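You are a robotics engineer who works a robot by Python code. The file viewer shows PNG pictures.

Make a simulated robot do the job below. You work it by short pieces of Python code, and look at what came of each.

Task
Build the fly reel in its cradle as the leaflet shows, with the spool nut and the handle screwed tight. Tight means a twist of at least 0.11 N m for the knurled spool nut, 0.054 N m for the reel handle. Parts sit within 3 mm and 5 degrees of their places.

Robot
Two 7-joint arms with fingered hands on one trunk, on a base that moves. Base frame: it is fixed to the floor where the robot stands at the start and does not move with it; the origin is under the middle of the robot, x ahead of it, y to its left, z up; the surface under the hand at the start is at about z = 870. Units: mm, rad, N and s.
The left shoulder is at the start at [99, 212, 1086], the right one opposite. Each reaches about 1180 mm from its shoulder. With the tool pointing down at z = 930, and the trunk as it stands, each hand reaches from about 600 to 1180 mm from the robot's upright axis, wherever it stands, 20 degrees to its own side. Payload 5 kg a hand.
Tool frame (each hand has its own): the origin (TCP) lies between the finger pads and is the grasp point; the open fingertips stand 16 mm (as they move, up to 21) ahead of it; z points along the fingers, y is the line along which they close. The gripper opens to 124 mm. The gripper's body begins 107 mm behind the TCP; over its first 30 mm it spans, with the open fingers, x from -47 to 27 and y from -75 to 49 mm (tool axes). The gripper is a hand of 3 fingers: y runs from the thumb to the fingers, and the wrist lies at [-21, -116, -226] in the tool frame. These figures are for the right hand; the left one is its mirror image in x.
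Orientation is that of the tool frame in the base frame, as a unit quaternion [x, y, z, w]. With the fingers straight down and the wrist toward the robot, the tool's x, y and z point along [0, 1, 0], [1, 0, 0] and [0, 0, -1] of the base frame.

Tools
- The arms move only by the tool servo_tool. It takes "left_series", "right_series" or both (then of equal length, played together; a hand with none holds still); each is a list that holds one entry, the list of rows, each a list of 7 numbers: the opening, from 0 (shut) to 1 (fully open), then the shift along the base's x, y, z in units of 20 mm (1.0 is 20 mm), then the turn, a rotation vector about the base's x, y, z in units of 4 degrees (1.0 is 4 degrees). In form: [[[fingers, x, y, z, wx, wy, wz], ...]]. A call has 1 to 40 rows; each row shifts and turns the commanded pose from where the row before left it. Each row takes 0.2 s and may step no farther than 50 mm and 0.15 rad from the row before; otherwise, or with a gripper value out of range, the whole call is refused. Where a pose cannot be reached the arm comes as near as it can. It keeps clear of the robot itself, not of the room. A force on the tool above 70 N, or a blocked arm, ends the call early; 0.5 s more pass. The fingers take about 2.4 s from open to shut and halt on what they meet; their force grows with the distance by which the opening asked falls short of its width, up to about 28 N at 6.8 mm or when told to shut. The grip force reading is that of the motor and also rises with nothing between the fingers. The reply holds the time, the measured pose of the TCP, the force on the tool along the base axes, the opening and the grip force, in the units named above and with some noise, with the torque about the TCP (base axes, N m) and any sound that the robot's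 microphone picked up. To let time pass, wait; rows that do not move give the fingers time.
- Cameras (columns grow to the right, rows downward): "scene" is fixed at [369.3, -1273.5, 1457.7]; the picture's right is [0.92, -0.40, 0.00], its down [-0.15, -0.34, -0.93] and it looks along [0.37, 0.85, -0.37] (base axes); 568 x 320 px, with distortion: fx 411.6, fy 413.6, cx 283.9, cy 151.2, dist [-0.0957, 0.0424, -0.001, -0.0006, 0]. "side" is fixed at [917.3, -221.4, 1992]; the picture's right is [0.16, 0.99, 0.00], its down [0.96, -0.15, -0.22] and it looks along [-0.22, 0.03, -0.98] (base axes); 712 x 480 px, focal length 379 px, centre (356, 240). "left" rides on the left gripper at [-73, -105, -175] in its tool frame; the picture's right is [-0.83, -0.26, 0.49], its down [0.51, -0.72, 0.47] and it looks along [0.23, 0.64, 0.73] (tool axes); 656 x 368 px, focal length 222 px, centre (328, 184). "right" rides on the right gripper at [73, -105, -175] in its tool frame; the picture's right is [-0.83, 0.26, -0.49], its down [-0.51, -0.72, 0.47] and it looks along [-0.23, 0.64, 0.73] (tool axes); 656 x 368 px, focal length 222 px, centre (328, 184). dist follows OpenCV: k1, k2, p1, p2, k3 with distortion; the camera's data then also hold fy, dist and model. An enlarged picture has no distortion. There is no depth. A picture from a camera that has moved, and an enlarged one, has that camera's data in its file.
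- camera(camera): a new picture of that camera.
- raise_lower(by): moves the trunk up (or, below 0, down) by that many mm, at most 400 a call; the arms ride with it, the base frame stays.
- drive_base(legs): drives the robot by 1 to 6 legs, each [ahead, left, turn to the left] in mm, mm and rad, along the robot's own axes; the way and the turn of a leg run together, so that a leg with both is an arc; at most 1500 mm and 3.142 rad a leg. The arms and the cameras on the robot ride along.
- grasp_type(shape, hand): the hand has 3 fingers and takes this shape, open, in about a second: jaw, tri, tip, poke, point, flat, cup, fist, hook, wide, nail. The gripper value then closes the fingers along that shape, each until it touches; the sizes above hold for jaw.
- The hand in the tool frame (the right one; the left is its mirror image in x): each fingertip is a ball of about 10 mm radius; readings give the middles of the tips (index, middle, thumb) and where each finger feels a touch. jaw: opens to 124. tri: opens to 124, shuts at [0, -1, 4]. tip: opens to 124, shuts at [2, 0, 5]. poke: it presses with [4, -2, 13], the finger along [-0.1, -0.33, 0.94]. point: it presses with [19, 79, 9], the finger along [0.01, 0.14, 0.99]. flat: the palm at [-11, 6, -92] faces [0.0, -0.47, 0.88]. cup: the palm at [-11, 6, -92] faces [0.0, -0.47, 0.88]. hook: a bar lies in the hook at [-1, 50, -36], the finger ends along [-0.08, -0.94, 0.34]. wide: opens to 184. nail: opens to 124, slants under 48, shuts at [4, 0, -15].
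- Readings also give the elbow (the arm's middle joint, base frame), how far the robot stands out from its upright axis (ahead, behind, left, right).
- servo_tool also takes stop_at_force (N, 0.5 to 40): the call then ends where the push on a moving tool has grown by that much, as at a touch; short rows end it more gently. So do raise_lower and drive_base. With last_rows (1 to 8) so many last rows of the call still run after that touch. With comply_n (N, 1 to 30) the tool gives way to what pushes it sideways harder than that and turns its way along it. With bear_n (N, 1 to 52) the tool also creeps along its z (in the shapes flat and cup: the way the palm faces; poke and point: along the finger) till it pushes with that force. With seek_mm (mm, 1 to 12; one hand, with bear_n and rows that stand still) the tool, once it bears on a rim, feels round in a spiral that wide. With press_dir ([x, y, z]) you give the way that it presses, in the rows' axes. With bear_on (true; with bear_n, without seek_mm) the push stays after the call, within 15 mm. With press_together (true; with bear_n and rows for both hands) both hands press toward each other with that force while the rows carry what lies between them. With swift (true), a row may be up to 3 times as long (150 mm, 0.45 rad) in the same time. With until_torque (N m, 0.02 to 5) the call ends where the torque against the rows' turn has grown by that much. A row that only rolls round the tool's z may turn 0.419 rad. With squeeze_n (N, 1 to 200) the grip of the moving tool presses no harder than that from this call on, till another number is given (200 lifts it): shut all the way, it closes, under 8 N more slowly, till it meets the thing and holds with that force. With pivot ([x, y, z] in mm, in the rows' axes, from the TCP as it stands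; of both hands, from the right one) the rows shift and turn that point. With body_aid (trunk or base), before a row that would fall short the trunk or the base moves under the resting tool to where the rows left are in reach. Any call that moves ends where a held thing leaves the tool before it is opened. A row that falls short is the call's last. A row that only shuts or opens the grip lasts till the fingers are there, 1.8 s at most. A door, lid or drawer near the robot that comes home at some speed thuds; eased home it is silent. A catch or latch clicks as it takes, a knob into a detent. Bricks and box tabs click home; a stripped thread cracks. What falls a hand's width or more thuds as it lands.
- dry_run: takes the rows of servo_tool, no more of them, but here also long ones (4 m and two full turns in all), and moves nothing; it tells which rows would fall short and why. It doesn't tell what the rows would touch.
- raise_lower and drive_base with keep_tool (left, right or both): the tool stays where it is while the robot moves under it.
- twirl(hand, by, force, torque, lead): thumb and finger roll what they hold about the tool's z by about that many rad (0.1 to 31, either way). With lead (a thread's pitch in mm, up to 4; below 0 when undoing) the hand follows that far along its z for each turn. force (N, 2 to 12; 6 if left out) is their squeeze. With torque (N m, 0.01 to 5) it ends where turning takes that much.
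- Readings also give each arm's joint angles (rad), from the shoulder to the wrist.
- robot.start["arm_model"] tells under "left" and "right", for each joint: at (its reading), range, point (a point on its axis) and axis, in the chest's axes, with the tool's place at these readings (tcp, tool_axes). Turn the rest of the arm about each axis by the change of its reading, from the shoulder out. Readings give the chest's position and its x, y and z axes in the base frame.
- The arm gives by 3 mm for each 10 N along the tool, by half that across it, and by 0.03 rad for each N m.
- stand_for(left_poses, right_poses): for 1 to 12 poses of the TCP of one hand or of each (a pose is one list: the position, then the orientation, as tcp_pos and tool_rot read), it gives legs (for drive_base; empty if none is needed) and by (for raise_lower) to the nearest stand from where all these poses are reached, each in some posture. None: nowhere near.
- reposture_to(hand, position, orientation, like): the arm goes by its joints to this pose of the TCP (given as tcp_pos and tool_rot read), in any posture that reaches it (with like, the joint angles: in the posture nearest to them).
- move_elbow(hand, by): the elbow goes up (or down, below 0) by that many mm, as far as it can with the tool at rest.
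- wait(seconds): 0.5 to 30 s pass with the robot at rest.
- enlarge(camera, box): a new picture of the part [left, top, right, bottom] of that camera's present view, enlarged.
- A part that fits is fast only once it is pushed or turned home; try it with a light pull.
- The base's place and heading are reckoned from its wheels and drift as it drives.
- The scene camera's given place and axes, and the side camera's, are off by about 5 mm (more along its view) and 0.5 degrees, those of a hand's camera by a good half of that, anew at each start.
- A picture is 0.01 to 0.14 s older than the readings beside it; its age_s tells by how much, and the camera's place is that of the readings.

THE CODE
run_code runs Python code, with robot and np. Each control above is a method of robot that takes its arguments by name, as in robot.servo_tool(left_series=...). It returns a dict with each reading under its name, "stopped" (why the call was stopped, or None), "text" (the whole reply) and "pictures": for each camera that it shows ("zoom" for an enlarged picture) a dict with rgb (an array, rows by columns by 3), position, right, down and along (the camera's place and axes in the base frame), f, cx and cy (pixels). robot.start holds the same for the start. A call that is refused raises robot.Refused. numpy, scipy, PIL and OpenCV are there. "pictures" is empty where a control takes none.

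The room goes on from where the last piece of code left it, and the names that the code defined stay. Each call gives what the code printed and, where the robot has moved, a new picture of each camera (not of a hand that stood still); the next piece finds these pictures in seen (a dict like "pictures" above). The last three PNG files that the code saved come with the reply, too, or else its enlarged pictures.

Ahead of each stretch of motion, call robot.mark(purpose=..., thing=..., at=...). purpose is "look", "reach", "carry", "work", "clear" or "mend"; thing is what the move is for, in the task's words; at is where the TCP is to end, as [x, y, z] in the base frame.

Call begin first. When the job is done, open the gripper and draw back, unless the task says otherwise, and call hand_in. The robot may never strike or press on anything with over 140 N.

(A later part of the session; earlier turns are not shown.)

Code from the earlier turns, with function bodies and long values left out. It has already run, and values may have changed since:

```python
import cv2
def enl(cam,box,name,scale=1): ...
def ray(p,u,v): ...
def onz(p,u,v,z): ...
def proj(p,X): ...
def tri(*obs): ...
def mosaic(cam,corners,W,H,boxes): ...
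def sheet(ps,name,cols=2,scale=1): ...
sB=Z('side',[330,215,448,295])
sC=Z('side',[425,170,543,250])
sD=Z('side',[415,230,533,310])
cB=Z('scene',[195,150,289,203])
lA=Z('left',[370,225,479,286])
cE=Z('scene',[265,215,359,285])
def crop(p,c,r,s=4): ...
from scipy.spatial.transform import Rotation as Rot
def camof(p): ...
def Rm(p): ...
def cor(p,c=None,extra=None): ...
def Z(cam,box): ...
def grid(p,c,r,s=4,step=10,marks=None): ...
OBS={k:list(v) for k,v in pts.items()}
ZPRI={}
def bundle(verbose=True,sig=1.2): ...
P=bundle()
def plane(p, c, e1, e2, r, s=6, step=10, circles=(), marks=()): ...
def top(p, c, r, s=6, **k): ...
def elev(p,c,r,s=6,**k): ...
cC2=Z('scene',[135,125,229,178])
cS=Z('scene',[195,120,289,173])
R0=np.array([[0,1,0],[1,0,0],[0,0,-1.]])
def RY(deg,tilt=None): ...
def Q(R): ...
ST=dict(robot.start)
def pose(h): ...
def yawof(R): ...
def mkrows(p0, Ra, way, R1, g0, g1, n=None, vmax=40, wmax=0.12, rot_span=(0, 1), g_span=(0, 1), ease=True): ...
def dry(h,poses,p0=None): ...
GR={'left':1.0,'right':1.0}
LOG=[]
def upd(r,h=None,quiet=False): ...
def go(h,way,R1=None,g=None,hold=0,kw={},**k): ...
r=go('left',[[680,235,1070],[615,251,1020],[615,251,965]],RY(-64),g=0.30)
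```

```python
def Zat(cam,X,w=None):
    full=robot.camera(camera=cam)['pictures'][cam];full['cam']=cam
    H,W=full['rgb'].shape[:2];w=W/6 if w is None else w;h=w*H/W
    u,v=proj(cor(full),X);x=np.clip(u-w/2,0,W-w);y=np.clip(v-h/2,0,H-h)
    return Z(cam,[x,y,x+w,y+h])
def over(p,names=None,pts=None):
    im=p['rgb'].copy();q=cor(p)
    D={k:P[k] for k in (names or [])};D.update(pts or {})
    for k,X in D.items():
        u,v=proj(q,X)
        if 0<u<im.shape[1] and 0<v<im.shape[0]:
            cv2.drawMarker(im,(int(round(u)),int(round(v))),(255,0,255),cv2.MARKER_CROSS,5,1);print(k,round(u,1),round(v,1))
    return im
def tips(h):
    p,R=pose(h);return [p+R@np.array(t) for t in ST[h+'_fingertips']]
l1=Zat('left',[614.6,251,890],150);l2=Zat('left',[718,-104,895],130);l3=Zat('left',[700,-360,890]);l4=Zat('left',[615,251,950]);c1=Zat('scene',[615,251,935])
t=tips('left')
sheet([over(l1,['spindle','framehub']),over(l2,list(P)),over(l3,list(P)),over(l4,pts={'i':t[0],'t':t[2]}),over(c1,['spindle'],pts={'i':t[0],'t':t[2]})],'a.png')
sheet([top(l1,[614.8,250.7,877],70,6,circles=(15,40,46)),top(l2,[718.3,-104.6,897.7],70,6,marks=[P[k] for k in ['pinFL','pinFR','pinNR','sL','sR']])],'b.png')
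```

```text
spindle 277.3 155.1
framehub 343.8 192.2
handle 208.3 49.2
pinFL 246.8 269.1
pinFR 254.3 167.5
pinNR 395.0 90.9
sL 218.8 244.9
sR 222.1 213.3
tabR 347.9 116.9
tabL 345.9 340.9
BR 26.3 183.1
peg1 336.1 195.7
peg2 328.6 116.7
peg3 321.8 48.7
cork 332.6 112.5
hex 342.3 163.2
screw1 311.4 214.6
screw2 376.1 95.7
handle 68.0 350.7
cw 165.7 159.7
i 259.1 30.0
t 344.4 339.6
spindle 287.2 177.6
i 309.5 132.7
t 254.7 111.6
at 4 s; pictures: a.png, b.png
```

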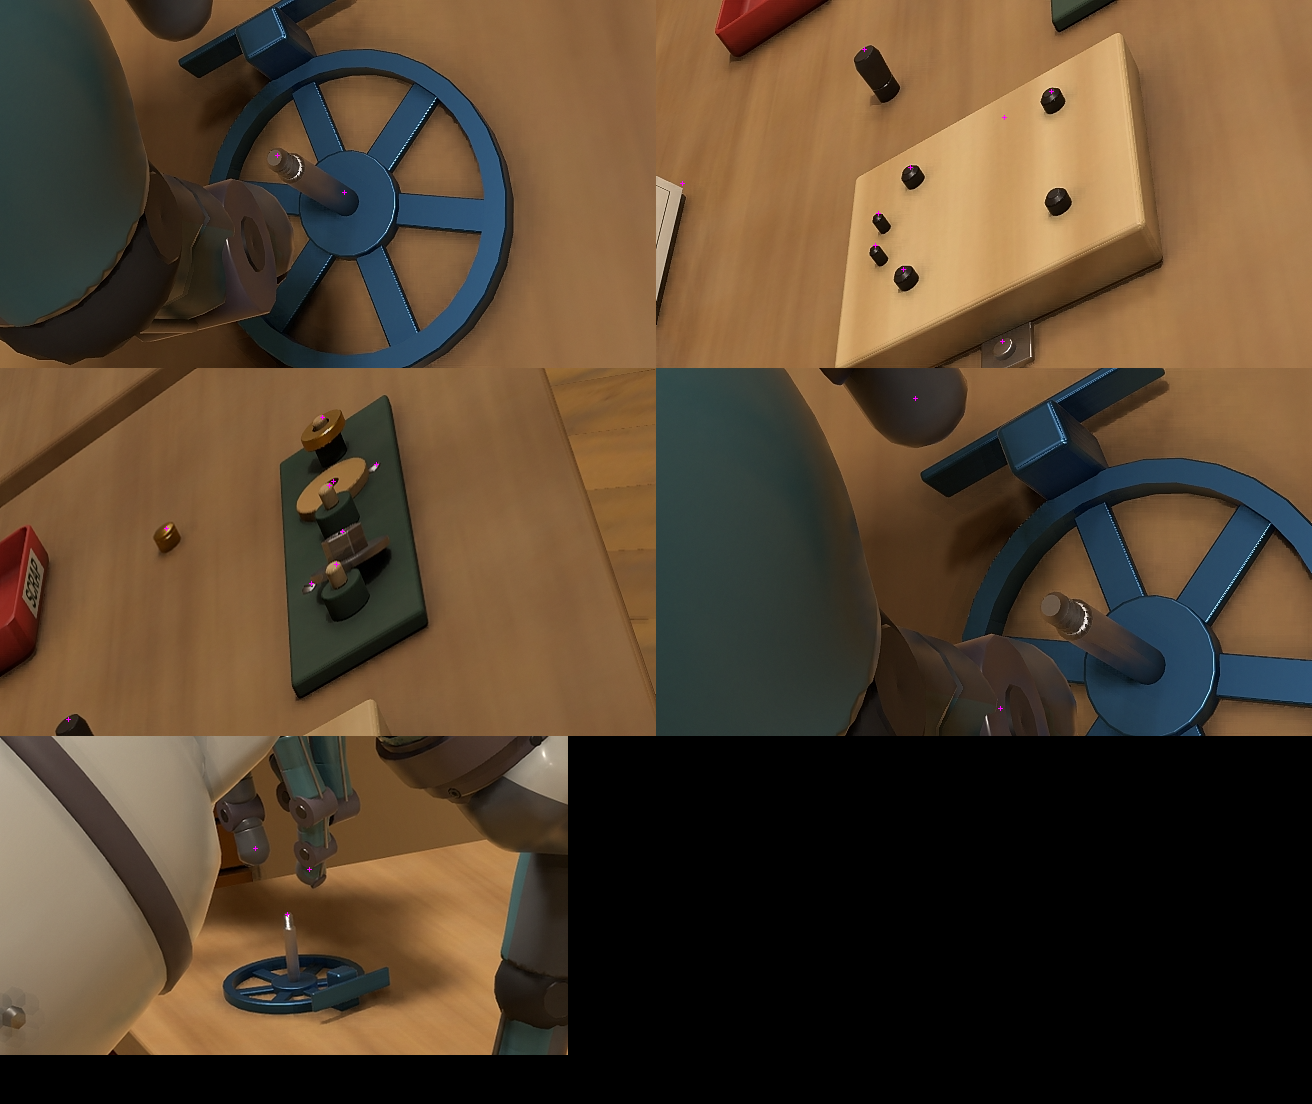

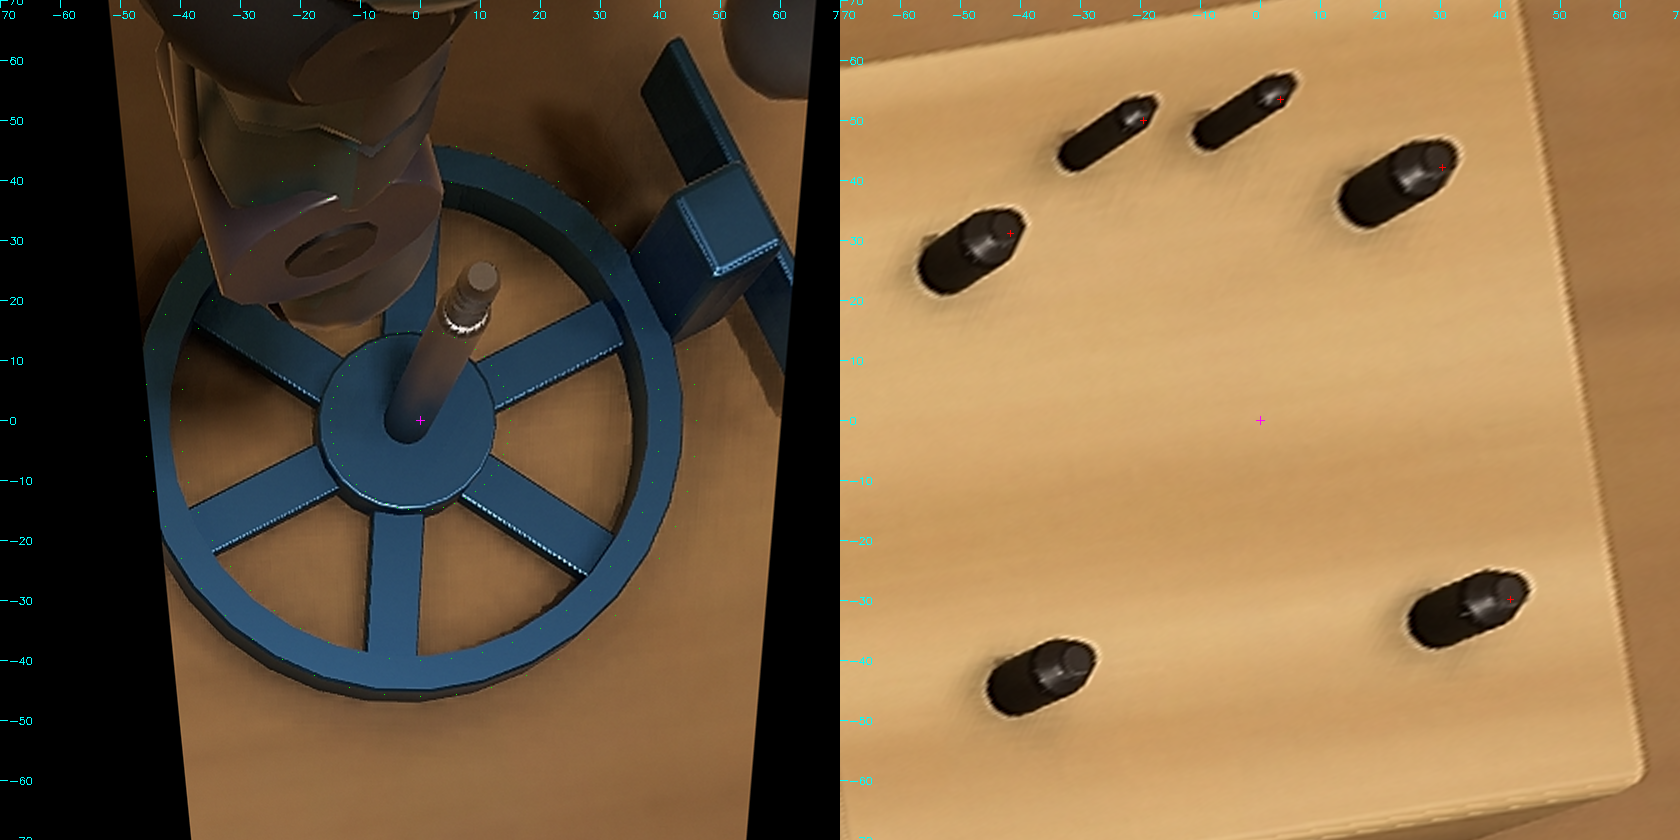

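```python
def t2px(p,c,px,py,r,s):
    X=np.array(c,float)+np.array([r-py/s,-(px/s-r),0]);u,v=proj(cor(p),X);return (p,float(u),float(v))
def add(n,o): OBS.setdefault(n,[]).append(o)
c=[614.8,250.7,877]
add('spindle',t2px(l1,c,482,276,70,6));add('framehub',t2px(l1,c,407,419,70,6))
OBS['framehub'][0]=t2px(sC,c,373,376,75,5);OBS['spindle'][0]=t2px(sC,c,267,443,75,5)
c=[718.3,-104.6,897.7]
for n,(x,y) in dict(pinFL=(1003,224),pinFR=(1437,157),pinNR=(1508,591),pinNL=(1076,659),sL=(1147,105),sR=(1286,82)).items():
    add(n,t2px(l2,c,x-840,y,70,6))
add('tabL',(l2,1003-656,346));add('peg1',(l3,335,567-368));add('peg2',(l3,326,487-368));add('peg3',(l3,319,421-368));add('screw1',(l3,309,587-368));add('screw2',(l3,374,467-368));add('handle',(l2,866-656,51))
ZPRI['grey']=(874.5,1.5)
P=bundle()
```

```text
side [ 1.4   0.72 -1.95] [ 0.18 -0.02 -0.11]
scene [1.2  0.67 1.45] [-0.17  0.35  0.11]
left [-0.89 -2.55 -0.64] [ 0.07 -0.01 -0.34]
right [-1.49  1.39  0.69] [-0.09 -0.02  0.12]
peg1 [ 687.31 -286.23  894.41] [('si', 0.3), ('ri', 0.5), ('sc', 0.5), ('le', 1.0)]
peg2 [ 698.94 -360.43  894.67] [('si', 1.1), ('ri', 0.5), ('sc', 0.3), ('le', 0.4), ('ri', 0.5)]
peg3 [ 710.99 -434.39  893.99] [('si', 0.4), ('sc', 0.3), ('le', 0.7), ('ri', 0.4)]
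cork [ 706.58 -394.84  882.36] [('si', 0.3), ('sc', 0.1), ('ri', 0.2)]
hex [ 687.4  -312.03  894.07] [('si', 0.7), ('ri', 0.5), ('sc', 0.7)]
screw1 [ 711.16 -319.9   877.89] [('si', 0.6), ('ri', 0.4), ('sc', 0.5), ('le', 0.4)]
screw2 [ 687.11 -400.82  877.44] [('si', 1.3), ('sc', 0.9), ('le', 0.1), ('ri', 0.8)]
handle [ 820.75 -268.92  895.98] [('si', 0.5), ('ri', 0.6), ('sc', 0.9), ('le', 3.1)]
cw [ 815.69 -462.16  876.81] [('si', 0.5), ('ri', 0.5), ('sc', 0.5)]
pinFL [750.46 -62.59 897.73] [('sc', 0.5), ('le', 1.0), ('si', 0.4), ('ri', 0.5), ('le', 1.1)]
pinFR [ 761.49 -134.78  897.91] [('sc', 0.3), ('le', 0.8), ('si', 0.3), ('ri', 0.4)]
pinNR [ 689.33 -146.17  898.03] [('sc', 0.1), ('le', 0.5), ('si', 0.8), ('ri', 0.7)]
sL [769.18 -84.74 899.17] [('sc', 0.5), ('le', 0.4), ('si', 0.7), ('ri', 0.2), ('le', 0.5)]
sR [ 772.82 -107.7   899.04] [('sc', 0.8), ('le', 0.6), ('si', 1.0), ('ri', 0.1), ('le', 0.8)]
spoolhub [813.91 139.27 900.37] [('si', 0.4), ('le', 0.1), ('sc', 0.3)]
spindle [615.69 251.86 923.38] [('sc', 1.1), ('si', 1.0), ('le', 0.2)]
framehub [615.41 251.89 877.57] [('sc', 1.5), ('si', 1.3), ('le', 0.5)]
nut [1169.45 -320.24  880.8 ] [('ri', 1.0), ('sc', 0.1), ('si', 0.9)]
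grey [ 714.91 -608.17  874.48] [('sc', 0.5), ('si', 0.8), ('ri', 0.7)]
tabR [ 732.14 -184.99  874.57] [('sc', 0.8), ('si', 0.5), ('ri', 0.7)]
tabL [706.94 -23.69 875.13] [('le', 0.8), ('si', 0.9), ('le', 1.3)]
pinNL [678.11 -74.09 898.31] [('le', 0.1), ('si', 0.2)]
stud [786.87 118.12 901.02] [('si', 0.6), ('le', 0.3)]
cwpin [840.31 159.81 898.82] [('si', 0.1), ('le', 0.1)]
TL [1052.09  173.7  1135.51] [('le', 0.6), ('sc', 0.6), ('si', 0.4)]
TR [1124.28 -239.36 1134.55] [('sc', 0.3), ('si', 0.2)]
BR [ 976.33 -265.46  876.19] [('le', 0.4), ('sc', 0.3), ('si', 0.3)]
BL [904.84 146.87 878.69] [('le', 1.2), ('si', 0.9)]
at 4 s; pictures: none, as the robot has not moved
```

```python
def grip(h,g,n=1,**kw):
    GR[h]=g
    return upd(robot.servo_tool(**{h+'_series':[[[g,0,0,0,0,0,0]]*n]},**kw),h)
robot.mark(purpose='reach',thing='reel frame',at=[616.7,251.9,908])
r=go('left',[[616.7,251.9,940],[616.7,251.9,908]],RY(-64),g=0.2,vmax=16)
r=grip('left',0.0,1,squeeze_n=18)
l5=Zat('left',[615,251,895],170);c2=Zat('scene',[615,251,905])
sheet([l5,c2],'a.png')
```

```text
left t 5.5 pos [615.  251.2 906.7] yaw -63.9 z-axis [0.002, 0.0, -1.0] F [-0.3, -0.2, -0.7] M [-0.03, 0.04, 0.0] gap 23.3 gf 0.0
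   tips [[-2.6, 18.5, 4.6], [12.7, -5.4, -58.4], [-0.3, -19.8, 3.0]] q [1.368, 1.061, -0.431, 2.128, 1.609, -1.45, -0.272]
   stopped: None | ["left joints allow a turn about the tool's z of: [2.967, -2.967]"]
left t 7.2 pos [615.1 251.1 906.8] yaw -63.9 z-axis [0.002, 0.0, -1.0] F [0.3, 0.8, -0.9] M [0.0, 0.01, 0.0] gap 1.6 gf 7.9
   tips [[-3.6, 8.1, 4.7], [13.4, -4.9, -65.2], [1.2, -13.0, 2.7]] q [1.368, 1.061, -0.429, 2.128, 1.609, -1.45, -0.272]
   stopped: None | ['left_mean force: [0.14, 0.11, -0.22]', 'left_touch: [[-0.8, 2.1, 5.0], -, [1.4, -4.8, 3.8]]', 'right_mean force: [-0.02, -0.03, -0.18]', "left joints allow a turn about the tool's z of: [2.967, -2.967]"]
at 7 s; pictures: scene, left, side, a.png
```

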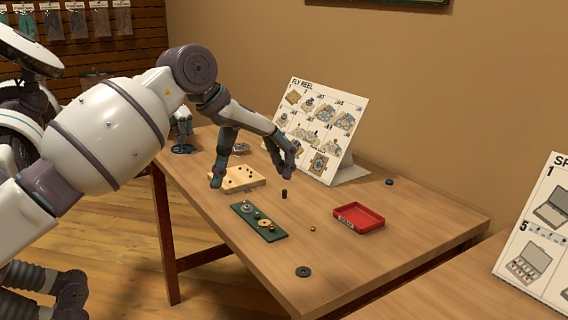

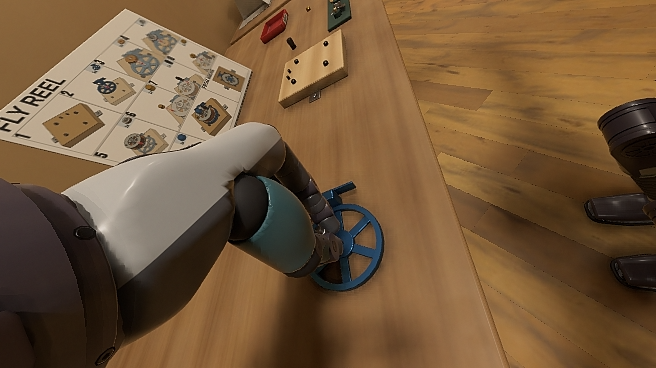

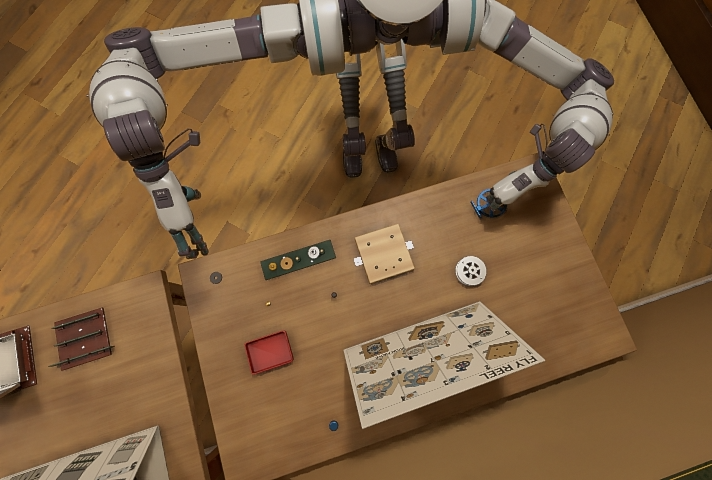

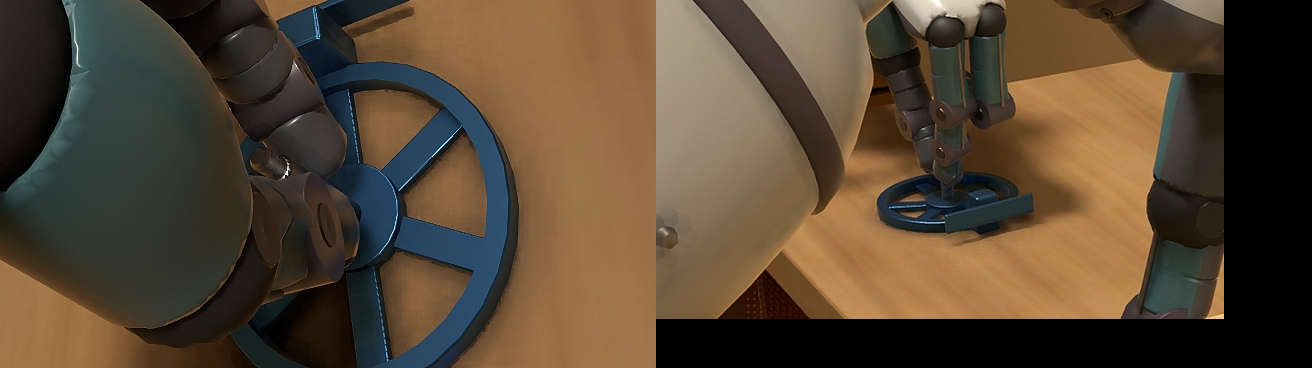

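```python
r=robot.camera(camera='left');print(r['text'])
sheet([top(l5,[615.6,251.9,877],70,6,circles=(15,40,46)),top(l1,[615.6,251.9,877],70,6,circles=(15,40,46))],'a.png')
```

```text
taken
at 7 s; pictures: a.png
```

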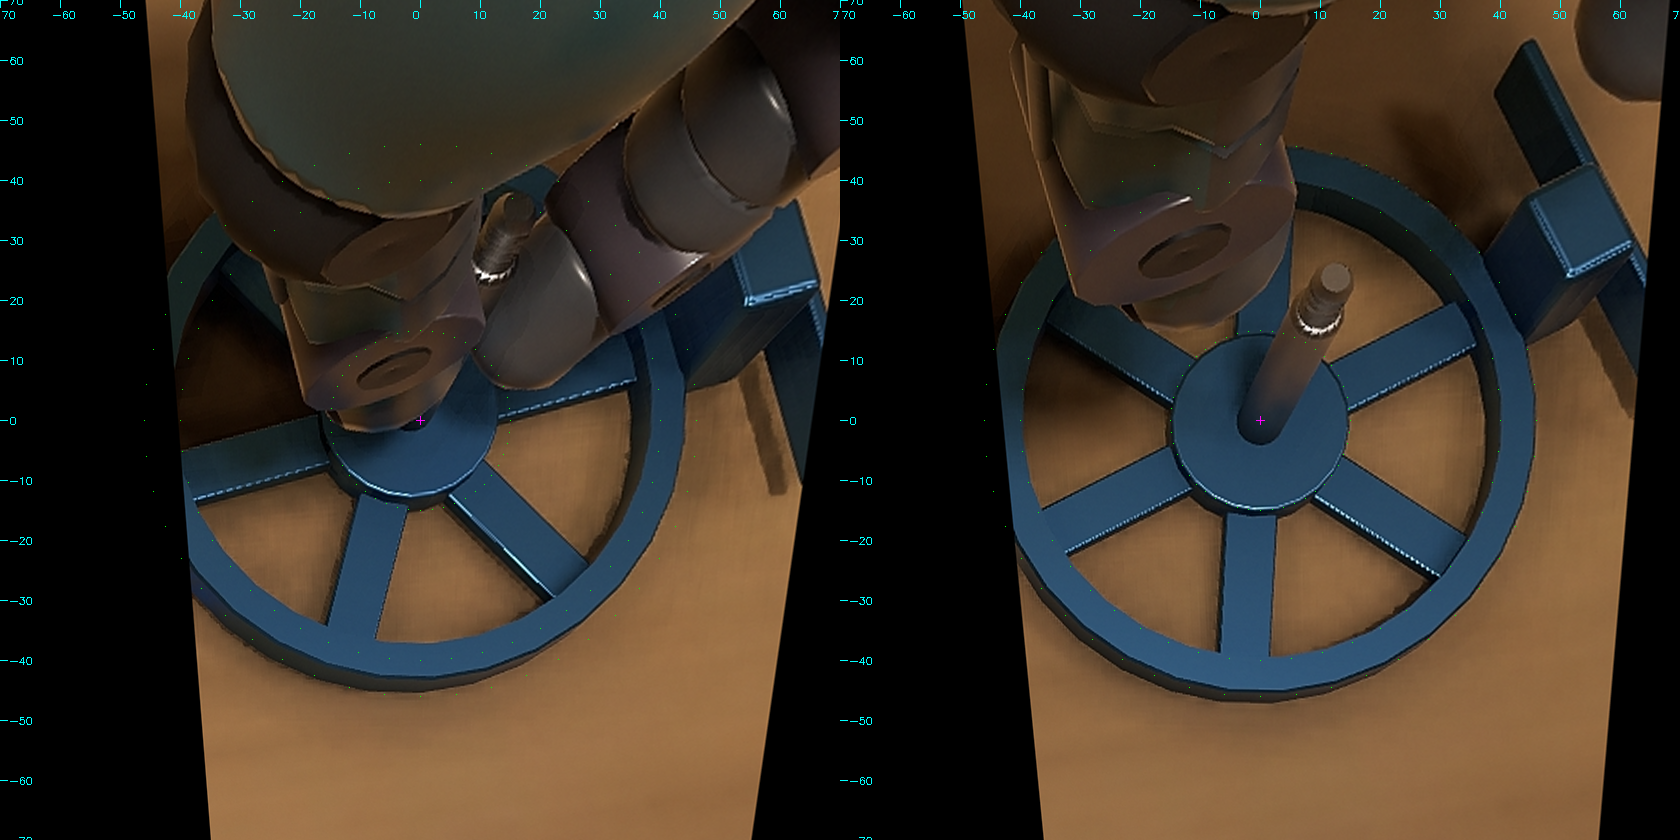

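```python
robot.mark(purpose='carry',thing='reel frame',at=[719,-104.5,927])
p,R=pose('left')
r=go('left',[p+[0,0,25]],vmax=10,hold=2)
l6=Zat('left',[615,251,912],170);c3=Zat('scene',[615,251,925]);s3=Zat('side',[615,251,925])
sheet([l6,c3,s3],'a.png')
```

```text
left t 8.8 pos [616.  252.2 931.8] yaw -63.9 z-axis [0.002, 0.0, -1.0] F [1.0, -0.1, -0.9] M [0.02, -0.01, 0.03] gap 0.5 gf 18.0
   tips [[-3.2, 8.2, 5.8], [12.3, -2.7, -70.9], [0.8, -12.5, 3.1]] q [1.421, 1.051, -0.426, 2.121, 1.634, -1.491, -0.25]
   stopped: None | ['left_mean force: [-0.02, -0.14, -0.49]', 'left_touch: [[0.4, 2.2, 5.0], -, [1.4, -4.5, 4.1]]', 'right_mean force: [0.04, 0.12, -0.26]', "left joints allow a turn about the tool's z of: [2.967, -2.967]"]
at 9 s; pictures: scene, left, side, a.png
```

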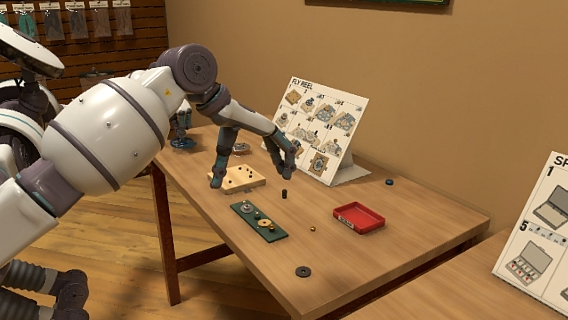

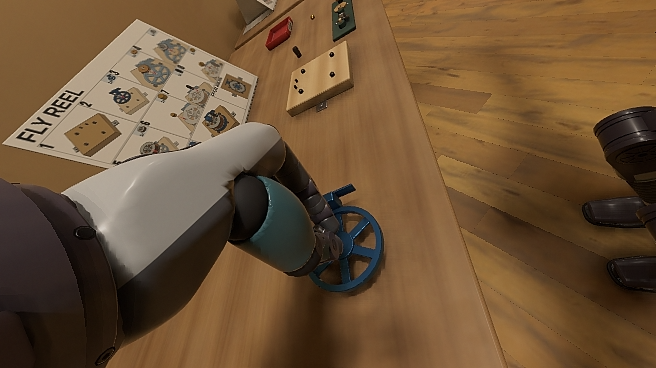

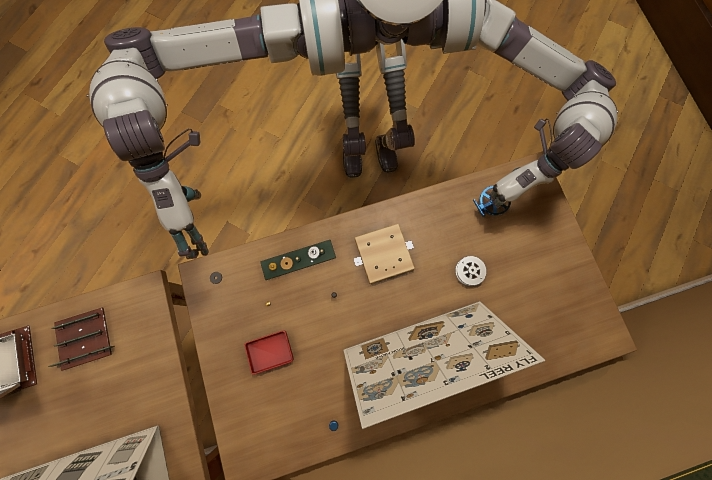

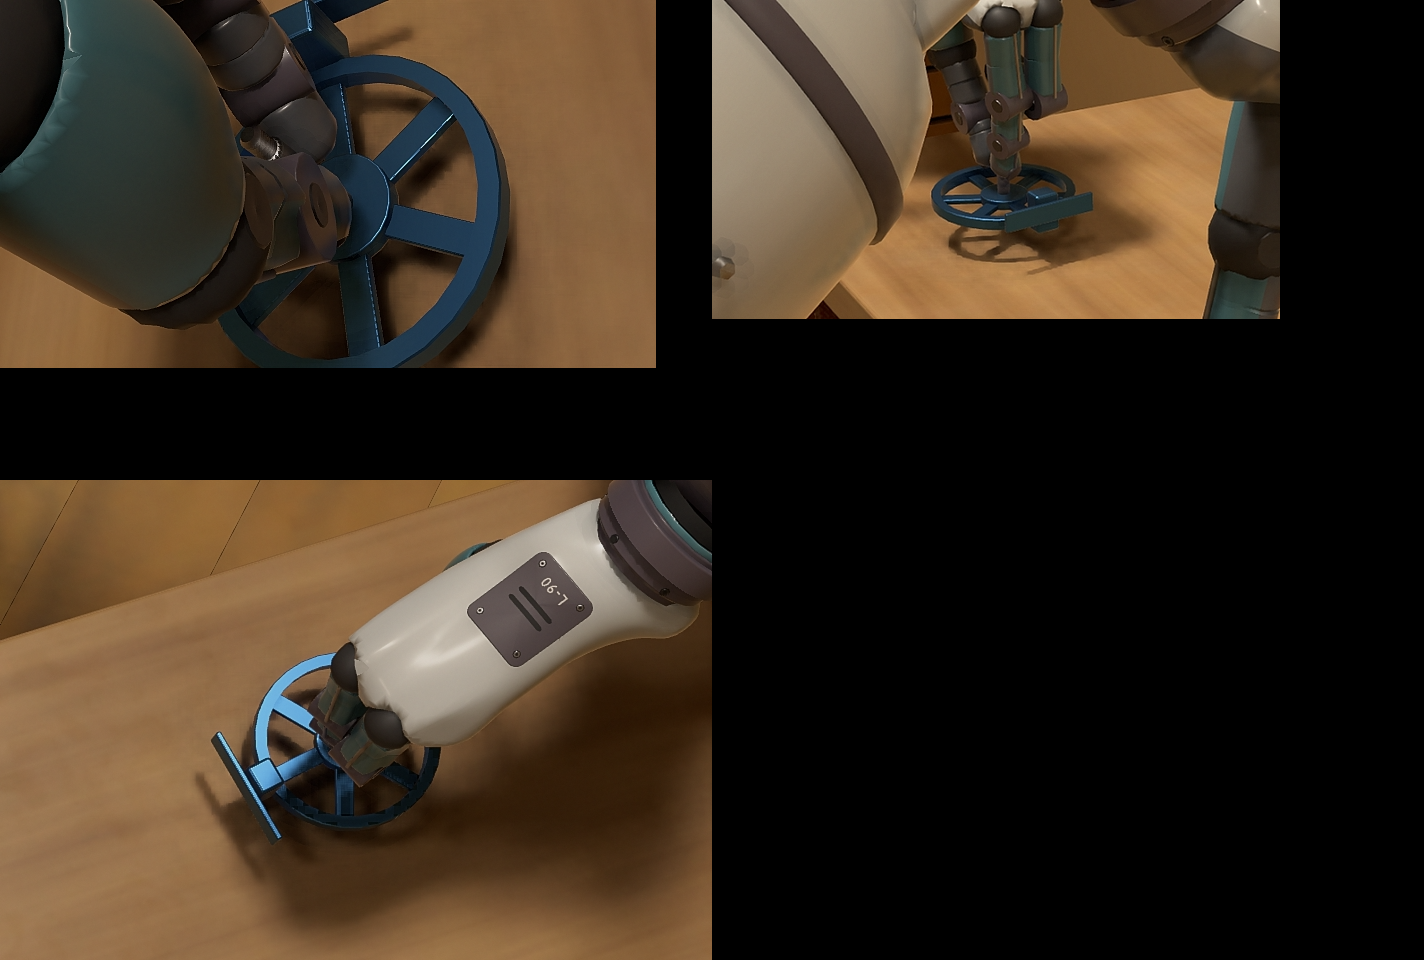

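```python
from scipy.optimize import minimize
from scipy import ndimage as ndi
def circ(r,z,n=48,c=(0,0)):
    t=np.linspace(0,2*np.pi,n,endpoint=False);return np.stack([c[0]+r*np.cos(t),c[1]+r*np.sin(t),np.full(n,float(z))],1)
def box(x0,x1,y0,y1,z0,z1,ang=0):
    B=np.array([[x,y,z] for x in(x0,x1) for y in(y0,y1) for z in(z0,z1)],float);return B@Rot.from_euler('z',ang,degrees=True).as_matrix().T
def ringp(r0,r1,z0,z1,n=36):
    a,b,c,d=circ(r0,z0,n),circ(r1,z0,n),circ(r0,z1,n),circ(r1,z1,n)
    return [np.array([q[j] for q in(a,b,c,d) for j in(i,(i+1)%n)]) for i in range(n)]
FD=dict(ro=46,ri=40,h=7,hs=4,ws=4,rh=15,hh=7.5,s1=58,sw=8,sh=24,f1=61,fw=31,f0z=11,f1z=25)
def frame_model(d):
    return ringp(d['ri'],d['ro'],0,d['h'])+[box(10,42,-d['ws'],d['ws'],0,d['hs'],a) for a in range(0,360,60)]+[np.r_[circ(d['rh'],0,24),circ(d['rh'],d['hh'],24)],box(44,d['s1'],-d['sw'],d['sw'],0,d['sh']),box(d['s1'],d['f1'],-d['fw'],d['fw'],d['f0z'],d['f1z'])]
def render(q,pieces,pos,R,ss=2):
    H,W=q['rgb'].shape[:2];m=np.zeros((H*ss,W*ss),np.uint8)
    allp=np.concatenate(pieces)@R.T+pos;uv=((proj(q,allp)+0.5)*ss-0.5)*16;i=0
    for pc in pieces:
        h=cv2.convexHull(np.round(uv[i:i+len(pc)]).astype(np.int32));i+=len(pc);cv2.fillConvexPoly(m,h,255,cv2.LINE_8,4)
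    return cv2.resize(m,(W,H),interpolation=cv2.INTER_AREA).astype(np.float32)/255
def masks_blue(p):
    a=cv2.GaussianBlur(p['rgb'],(0,0),0.6).astype(np.float32)+1;r,g,b=a[...,0],a[...,1],a[...,2]
    blue=(b>1.15*r)&(b>1.12*g);wood=(r>1.25*g)&(g>1.25*b)&(r>45)
    valid=ndi.binary_closing(blue|wood,iterations=2)
    valid=ndi.binary_opening(valid,iterations=2)
    fg=np.clip(0.5+(np.log(b/r)+0.05)*1.0,0,1)*valid
    fg=(np.log(b/r)>-0.1)&valid
    return fg.astype(np.float32),valid.astype(np.float32)
def silcost(views,pieces,pos,R,blur=1.0):
    out=[]
    for q,fg,va in views:
        m=render(q,pieces,pos,R);d=(m-fg)*va
        out.append(cv2.GaussianBlur(d,(0,0),blur)[::2,::2].ravel())
    return np.concatenate(out)
def gn(f,x,steps,it=6):
    x=np.array(x,float)
    for k in range(it):
        r=f(x);J=np.stack([(f(x+np.eye(len(x))[i]*steps[i])-f(x-np.eye(len(x))[i]*steps[i]))/2 for i in range(len(x))],1).astype(float)
        A=J.T@J;dx=-np.linalg.solve(A+1e-3*np.diag(np.diag(A))+1e-6*np.eye(len(x)),J.T@r)
        x=x+dx*np.array(steps)
        if np.abs(dx).max()<0.03: break
    return x
def outline(q,pieces,pos,R):
    m=render(q,pieces,pos,R)>0.5;e=m^ndi.binary_erosion(m);im=q['rgb'].copy();im[e]=(0,255,0);return im
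def PR(x): return np.array(x[:3]),Rot.from_rotvec(np.radians([x[3],x[4],0])).as_matrix()@Rot.from_euler('z',x[5],degrees=True).as_matrix()
V=[(cor(p),)+masks_blue(p) for p in (sC,l1,cC2)]
keys=list(FD)
def f(x,b): 
    d=dict(zip(keys,x[3:]));return np.r_[silcost(V,frame_model(d),*PR([x[0],x[1],870,0,0,x[2]]),blur=b),(x[3:]-np.array(list(FD.values())))*0.3]
x=np.r_[615.6,251.9,-63.9,list(FD.values())]
x=gn(lambda x:f(x,2.5),x,[.4]*len(x),4);x=gn(lambda x:f(x,1.2),x,[.3]*len(x),4)
FD=dict(zip(keys,x[3:]));print(x[:3],{k:round(v,1) for k,v in FD.items()});FM=frame_model(FD)
sheet([outline(v[0],FM,*PR([x[0],x[1],870,0,0,x[2]])) for v in V],'a.png')
def fitpose(ps,pieces,x0,maskf,blurs=(6,3,1.2),name='b.png',free=(0,1,2,3,4,5)):
    V=[(cor(p),)+maskf(p) for p in ps];x=np.array(x0,float);free=list(free)
    for b in blurs:
        def ff(y):
            z=x.copy();z[free]=y;return silcost(V,pieces,*PR(z),blur=b)
        x[free]=gn(ff,x[free],np.array([.4,.4,.4,.6,.6,.6])[free],8)
    if name: sheet([outline(v[0],pieces,*PR(x)) for v in V],name)
    return x
xf=fitpose([l6,c3,s3],FM,[616,253,895,0,0,-75],masks_blue);print(xf)
```

```text
[615.63 251.89 -63.05] {'ro': np.float64(45.2), 'ri': np.float64(40.0), 'h': np.float64(8.3), 'hs': np.float64(4.5), 'ws': np.float64(3.8), 'rh': np.float64(14.3), 'hh': np.float64(6.8), 's1': np.float64(57.4), 'sw': np.float64(6.7), 'sh': np.float64(24.8), 'f1': np.float64(60.6), 'fw': np.float64(30.0), 'f0z': np.float64(10.3), 'f1z': np.float64(20.3)}
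[616.2  254.39 895.99   4.68   2.01 -72.57]
at 9 s; pictures: a.png, b.png
```

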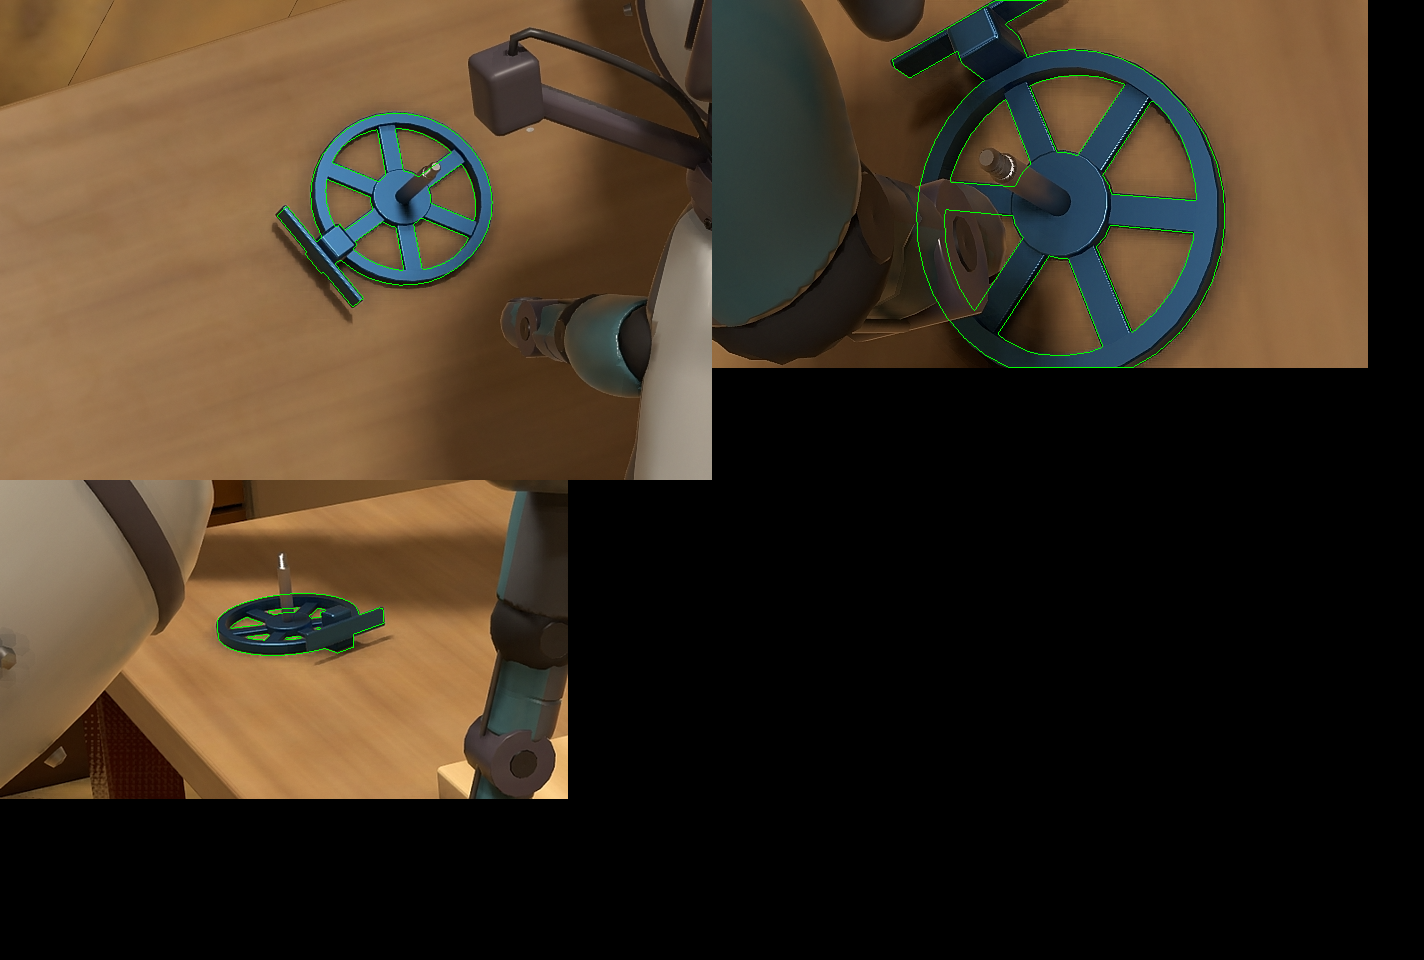

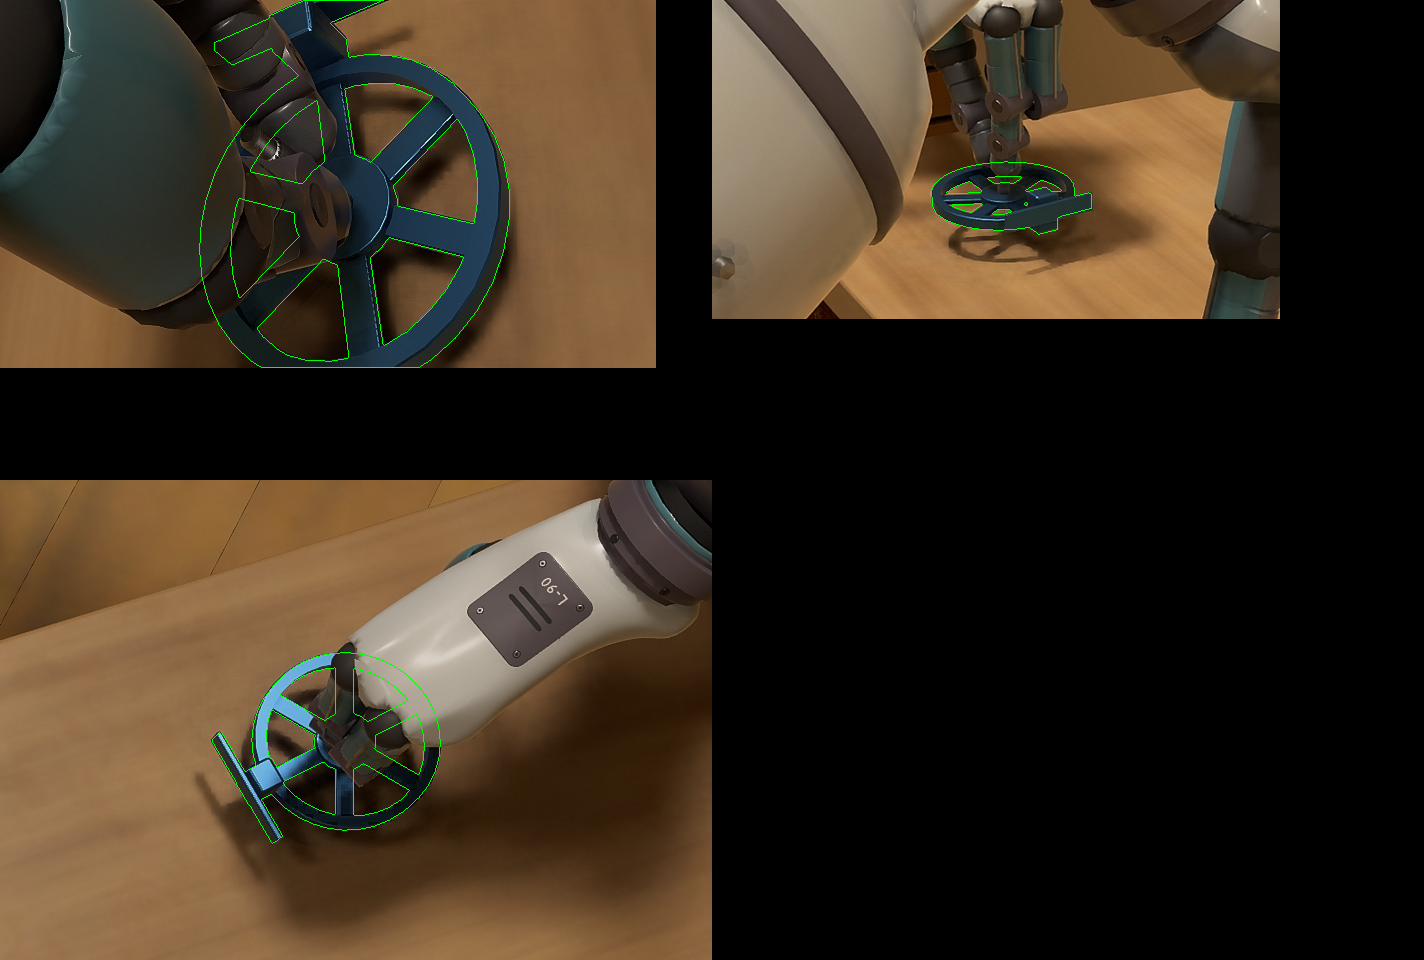

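```python
def rel(h,x):
    p,R=pose(h);po,Ro=PR(x);return R.T@(po-p),R.T@Ro
def toolfor(relp,x):
    po,Ro=PR(x);R=Ro@relp[1].T;return po-R@relp[0],R
FR_=rel('left',xf);print(FR_[0])
CR=np.array([719.85,-104.4]);CY=8.9
pg,Rg=toolfor(FR_,[*CR,910,0,0,CY]);print(pg,yawof(Rg),Rg[:,2])
print(dry('left',[(pg+[0,0,30],Rg),(pg,Rg),(pg-[0,0,20],Rg)]))
p,R=pose('left')
r=go('left',[p+[0,0,60],pg+[0,30,70],pg],Rg,vmax=32,wmax=0.1,hold=0)
l7=Zat('left',[*CR,905],220);c4=Zat('scene',[*CR,915]);s4=Zat('side',[*CR,915]);r4=Zat('right',[*CR,915],130)
sheet([l7,c4,s4,r4],'a.png')
```

```text
[ 1.07 -1.9  35.81]
[ 718.91 -105.73  945.84] 17.610190485025818 [ 0.09  0.02 -1.  ]
every row is in reach
left fingertips at the last pose, as now bent (base frame): [[728.0, -107.0, 921.0], [706.0, -96.0, 996.0], [707.0, -109.0, 922.0]]
left t 12.0 pos [686.8  19.6 989.1] yaw -11.0 z-axis [0.053, -0.005, -0.999] F [-0.8, 1.0, -0.5] M [0.01, -0.01, -0.02] gap 0.0 gf 17.8
   tips [[-8.2, 3.3, 4.8], [12.3, -2.7, -70.9], [-2.8, -7.6, 2.1]] q [1.939, 0.574, -0.981, 2.14, 0.923, -1.798, 1.058]
   stopped: stopped in row 14 (left hand): the held thing left the tool; the commanded pose is now the measured one | ["left joints allow a turn about the tool's z of: [4.014, -2.094]", 'stopped in row 14 (left hand): the held thing left the tool; the commanded pose is now the measured one']
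at 12 s; pictures: scene, left, side, a.png
```

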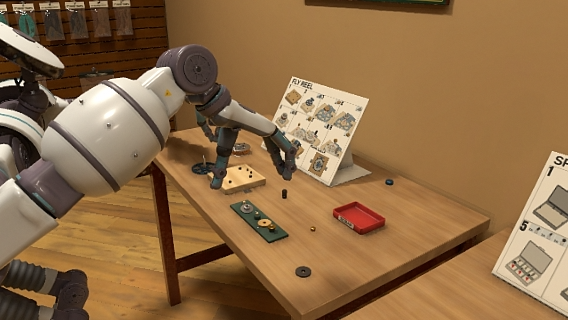

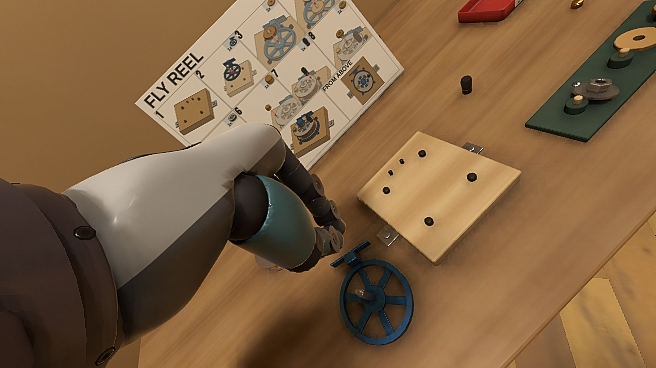

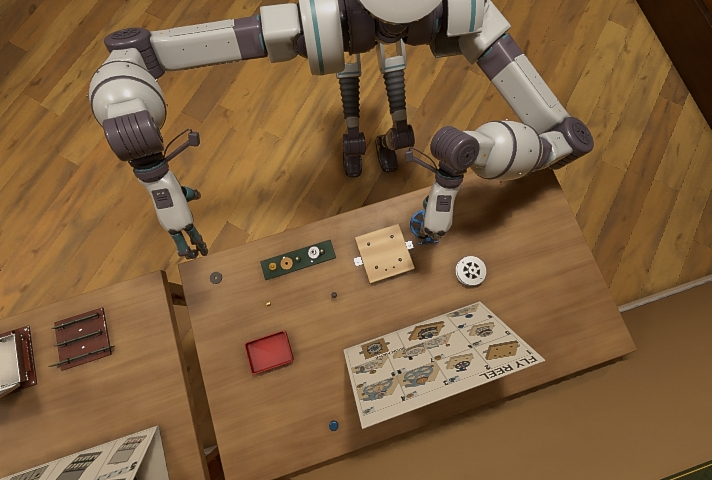

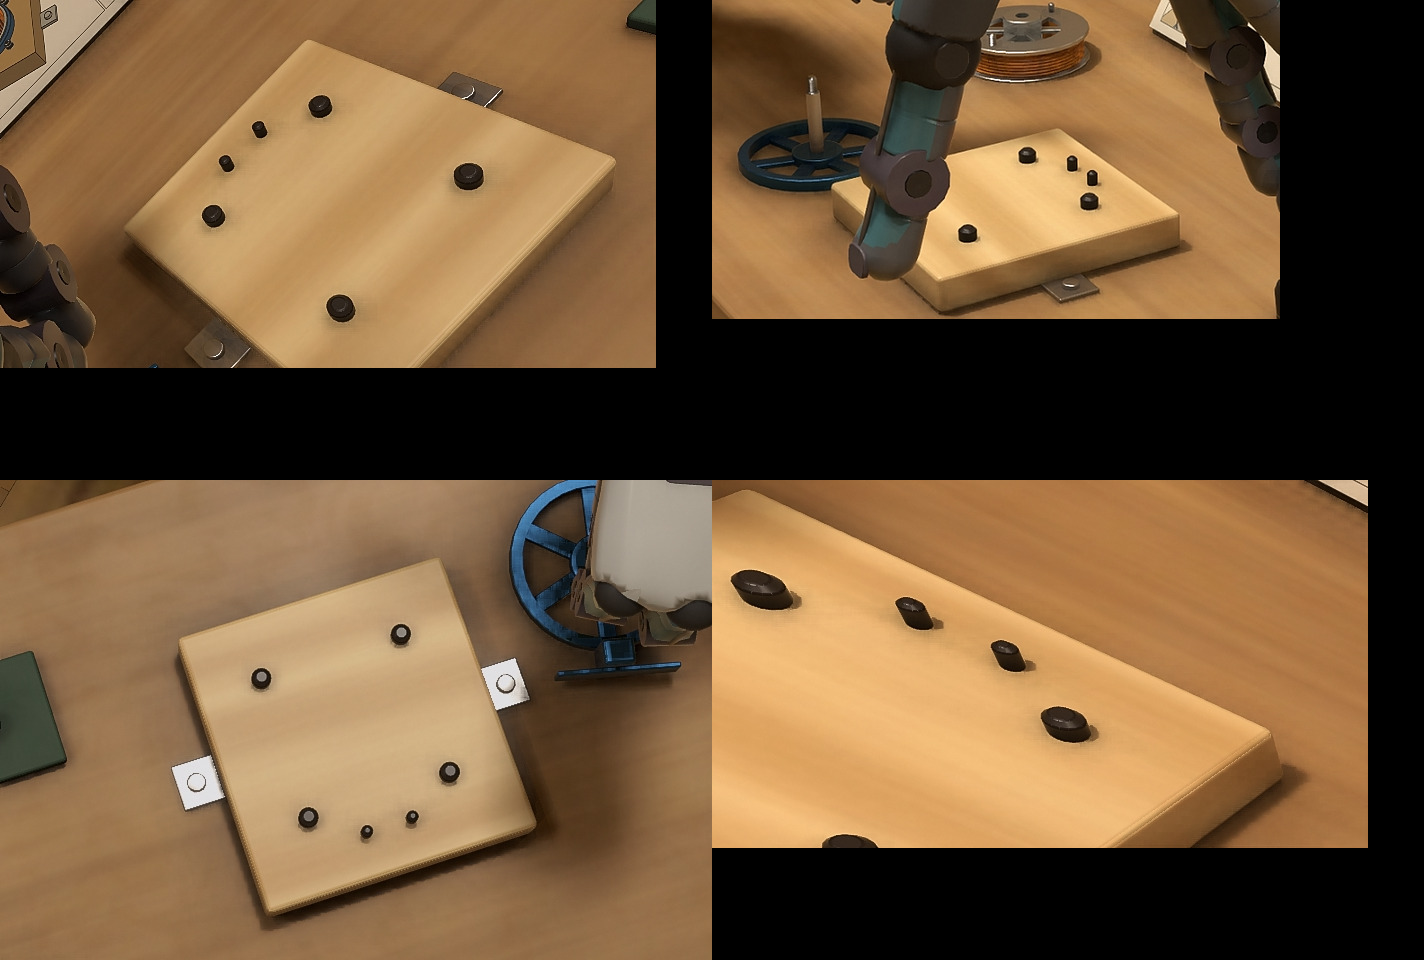

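```python
l8=Zat('left',[655,38,880],220);c5=Zat('scene',[655,38,885]);s5=Zat('side',[655,38,885])
print(onz(cor(l8),328,184,877))
xf=fitpose([l8,c5,s5],FM,[655,38,870,0,0,4],masks_blue,blurs=(10,5,2.5,1.2));print(xf)
sheet([top(l7,[719.85,-104.4,897.9],70,6,marks=[P[k] for k in ['pinFL','pinFR','pinNR','pinNL','sL','sR']]),top(s5,[680,0,890],90,4)],'a.png')
for yw in (-86,):
    print(dry('left',[([655,38,950],RY(yw)),([655,38,885],RY(yw)),([655,38,940],RY(yw)),([720,-104,940],RY(-81)),([720,-104,905],RY(-81))]))
```

```text
[655.8   38.32 877.  ]
[651.66  35.22 870.32  -0.85   0.75  -4.17]
every row is in reach
left fingertips at the last pose, as now bent (base frame): [[713.0, -111.0, 899.0], [733.0, -101.0, 975.0], [718.0, -100.0, 902.0]]
at 12 s; pictures: scene, side, b.png, a.png
```

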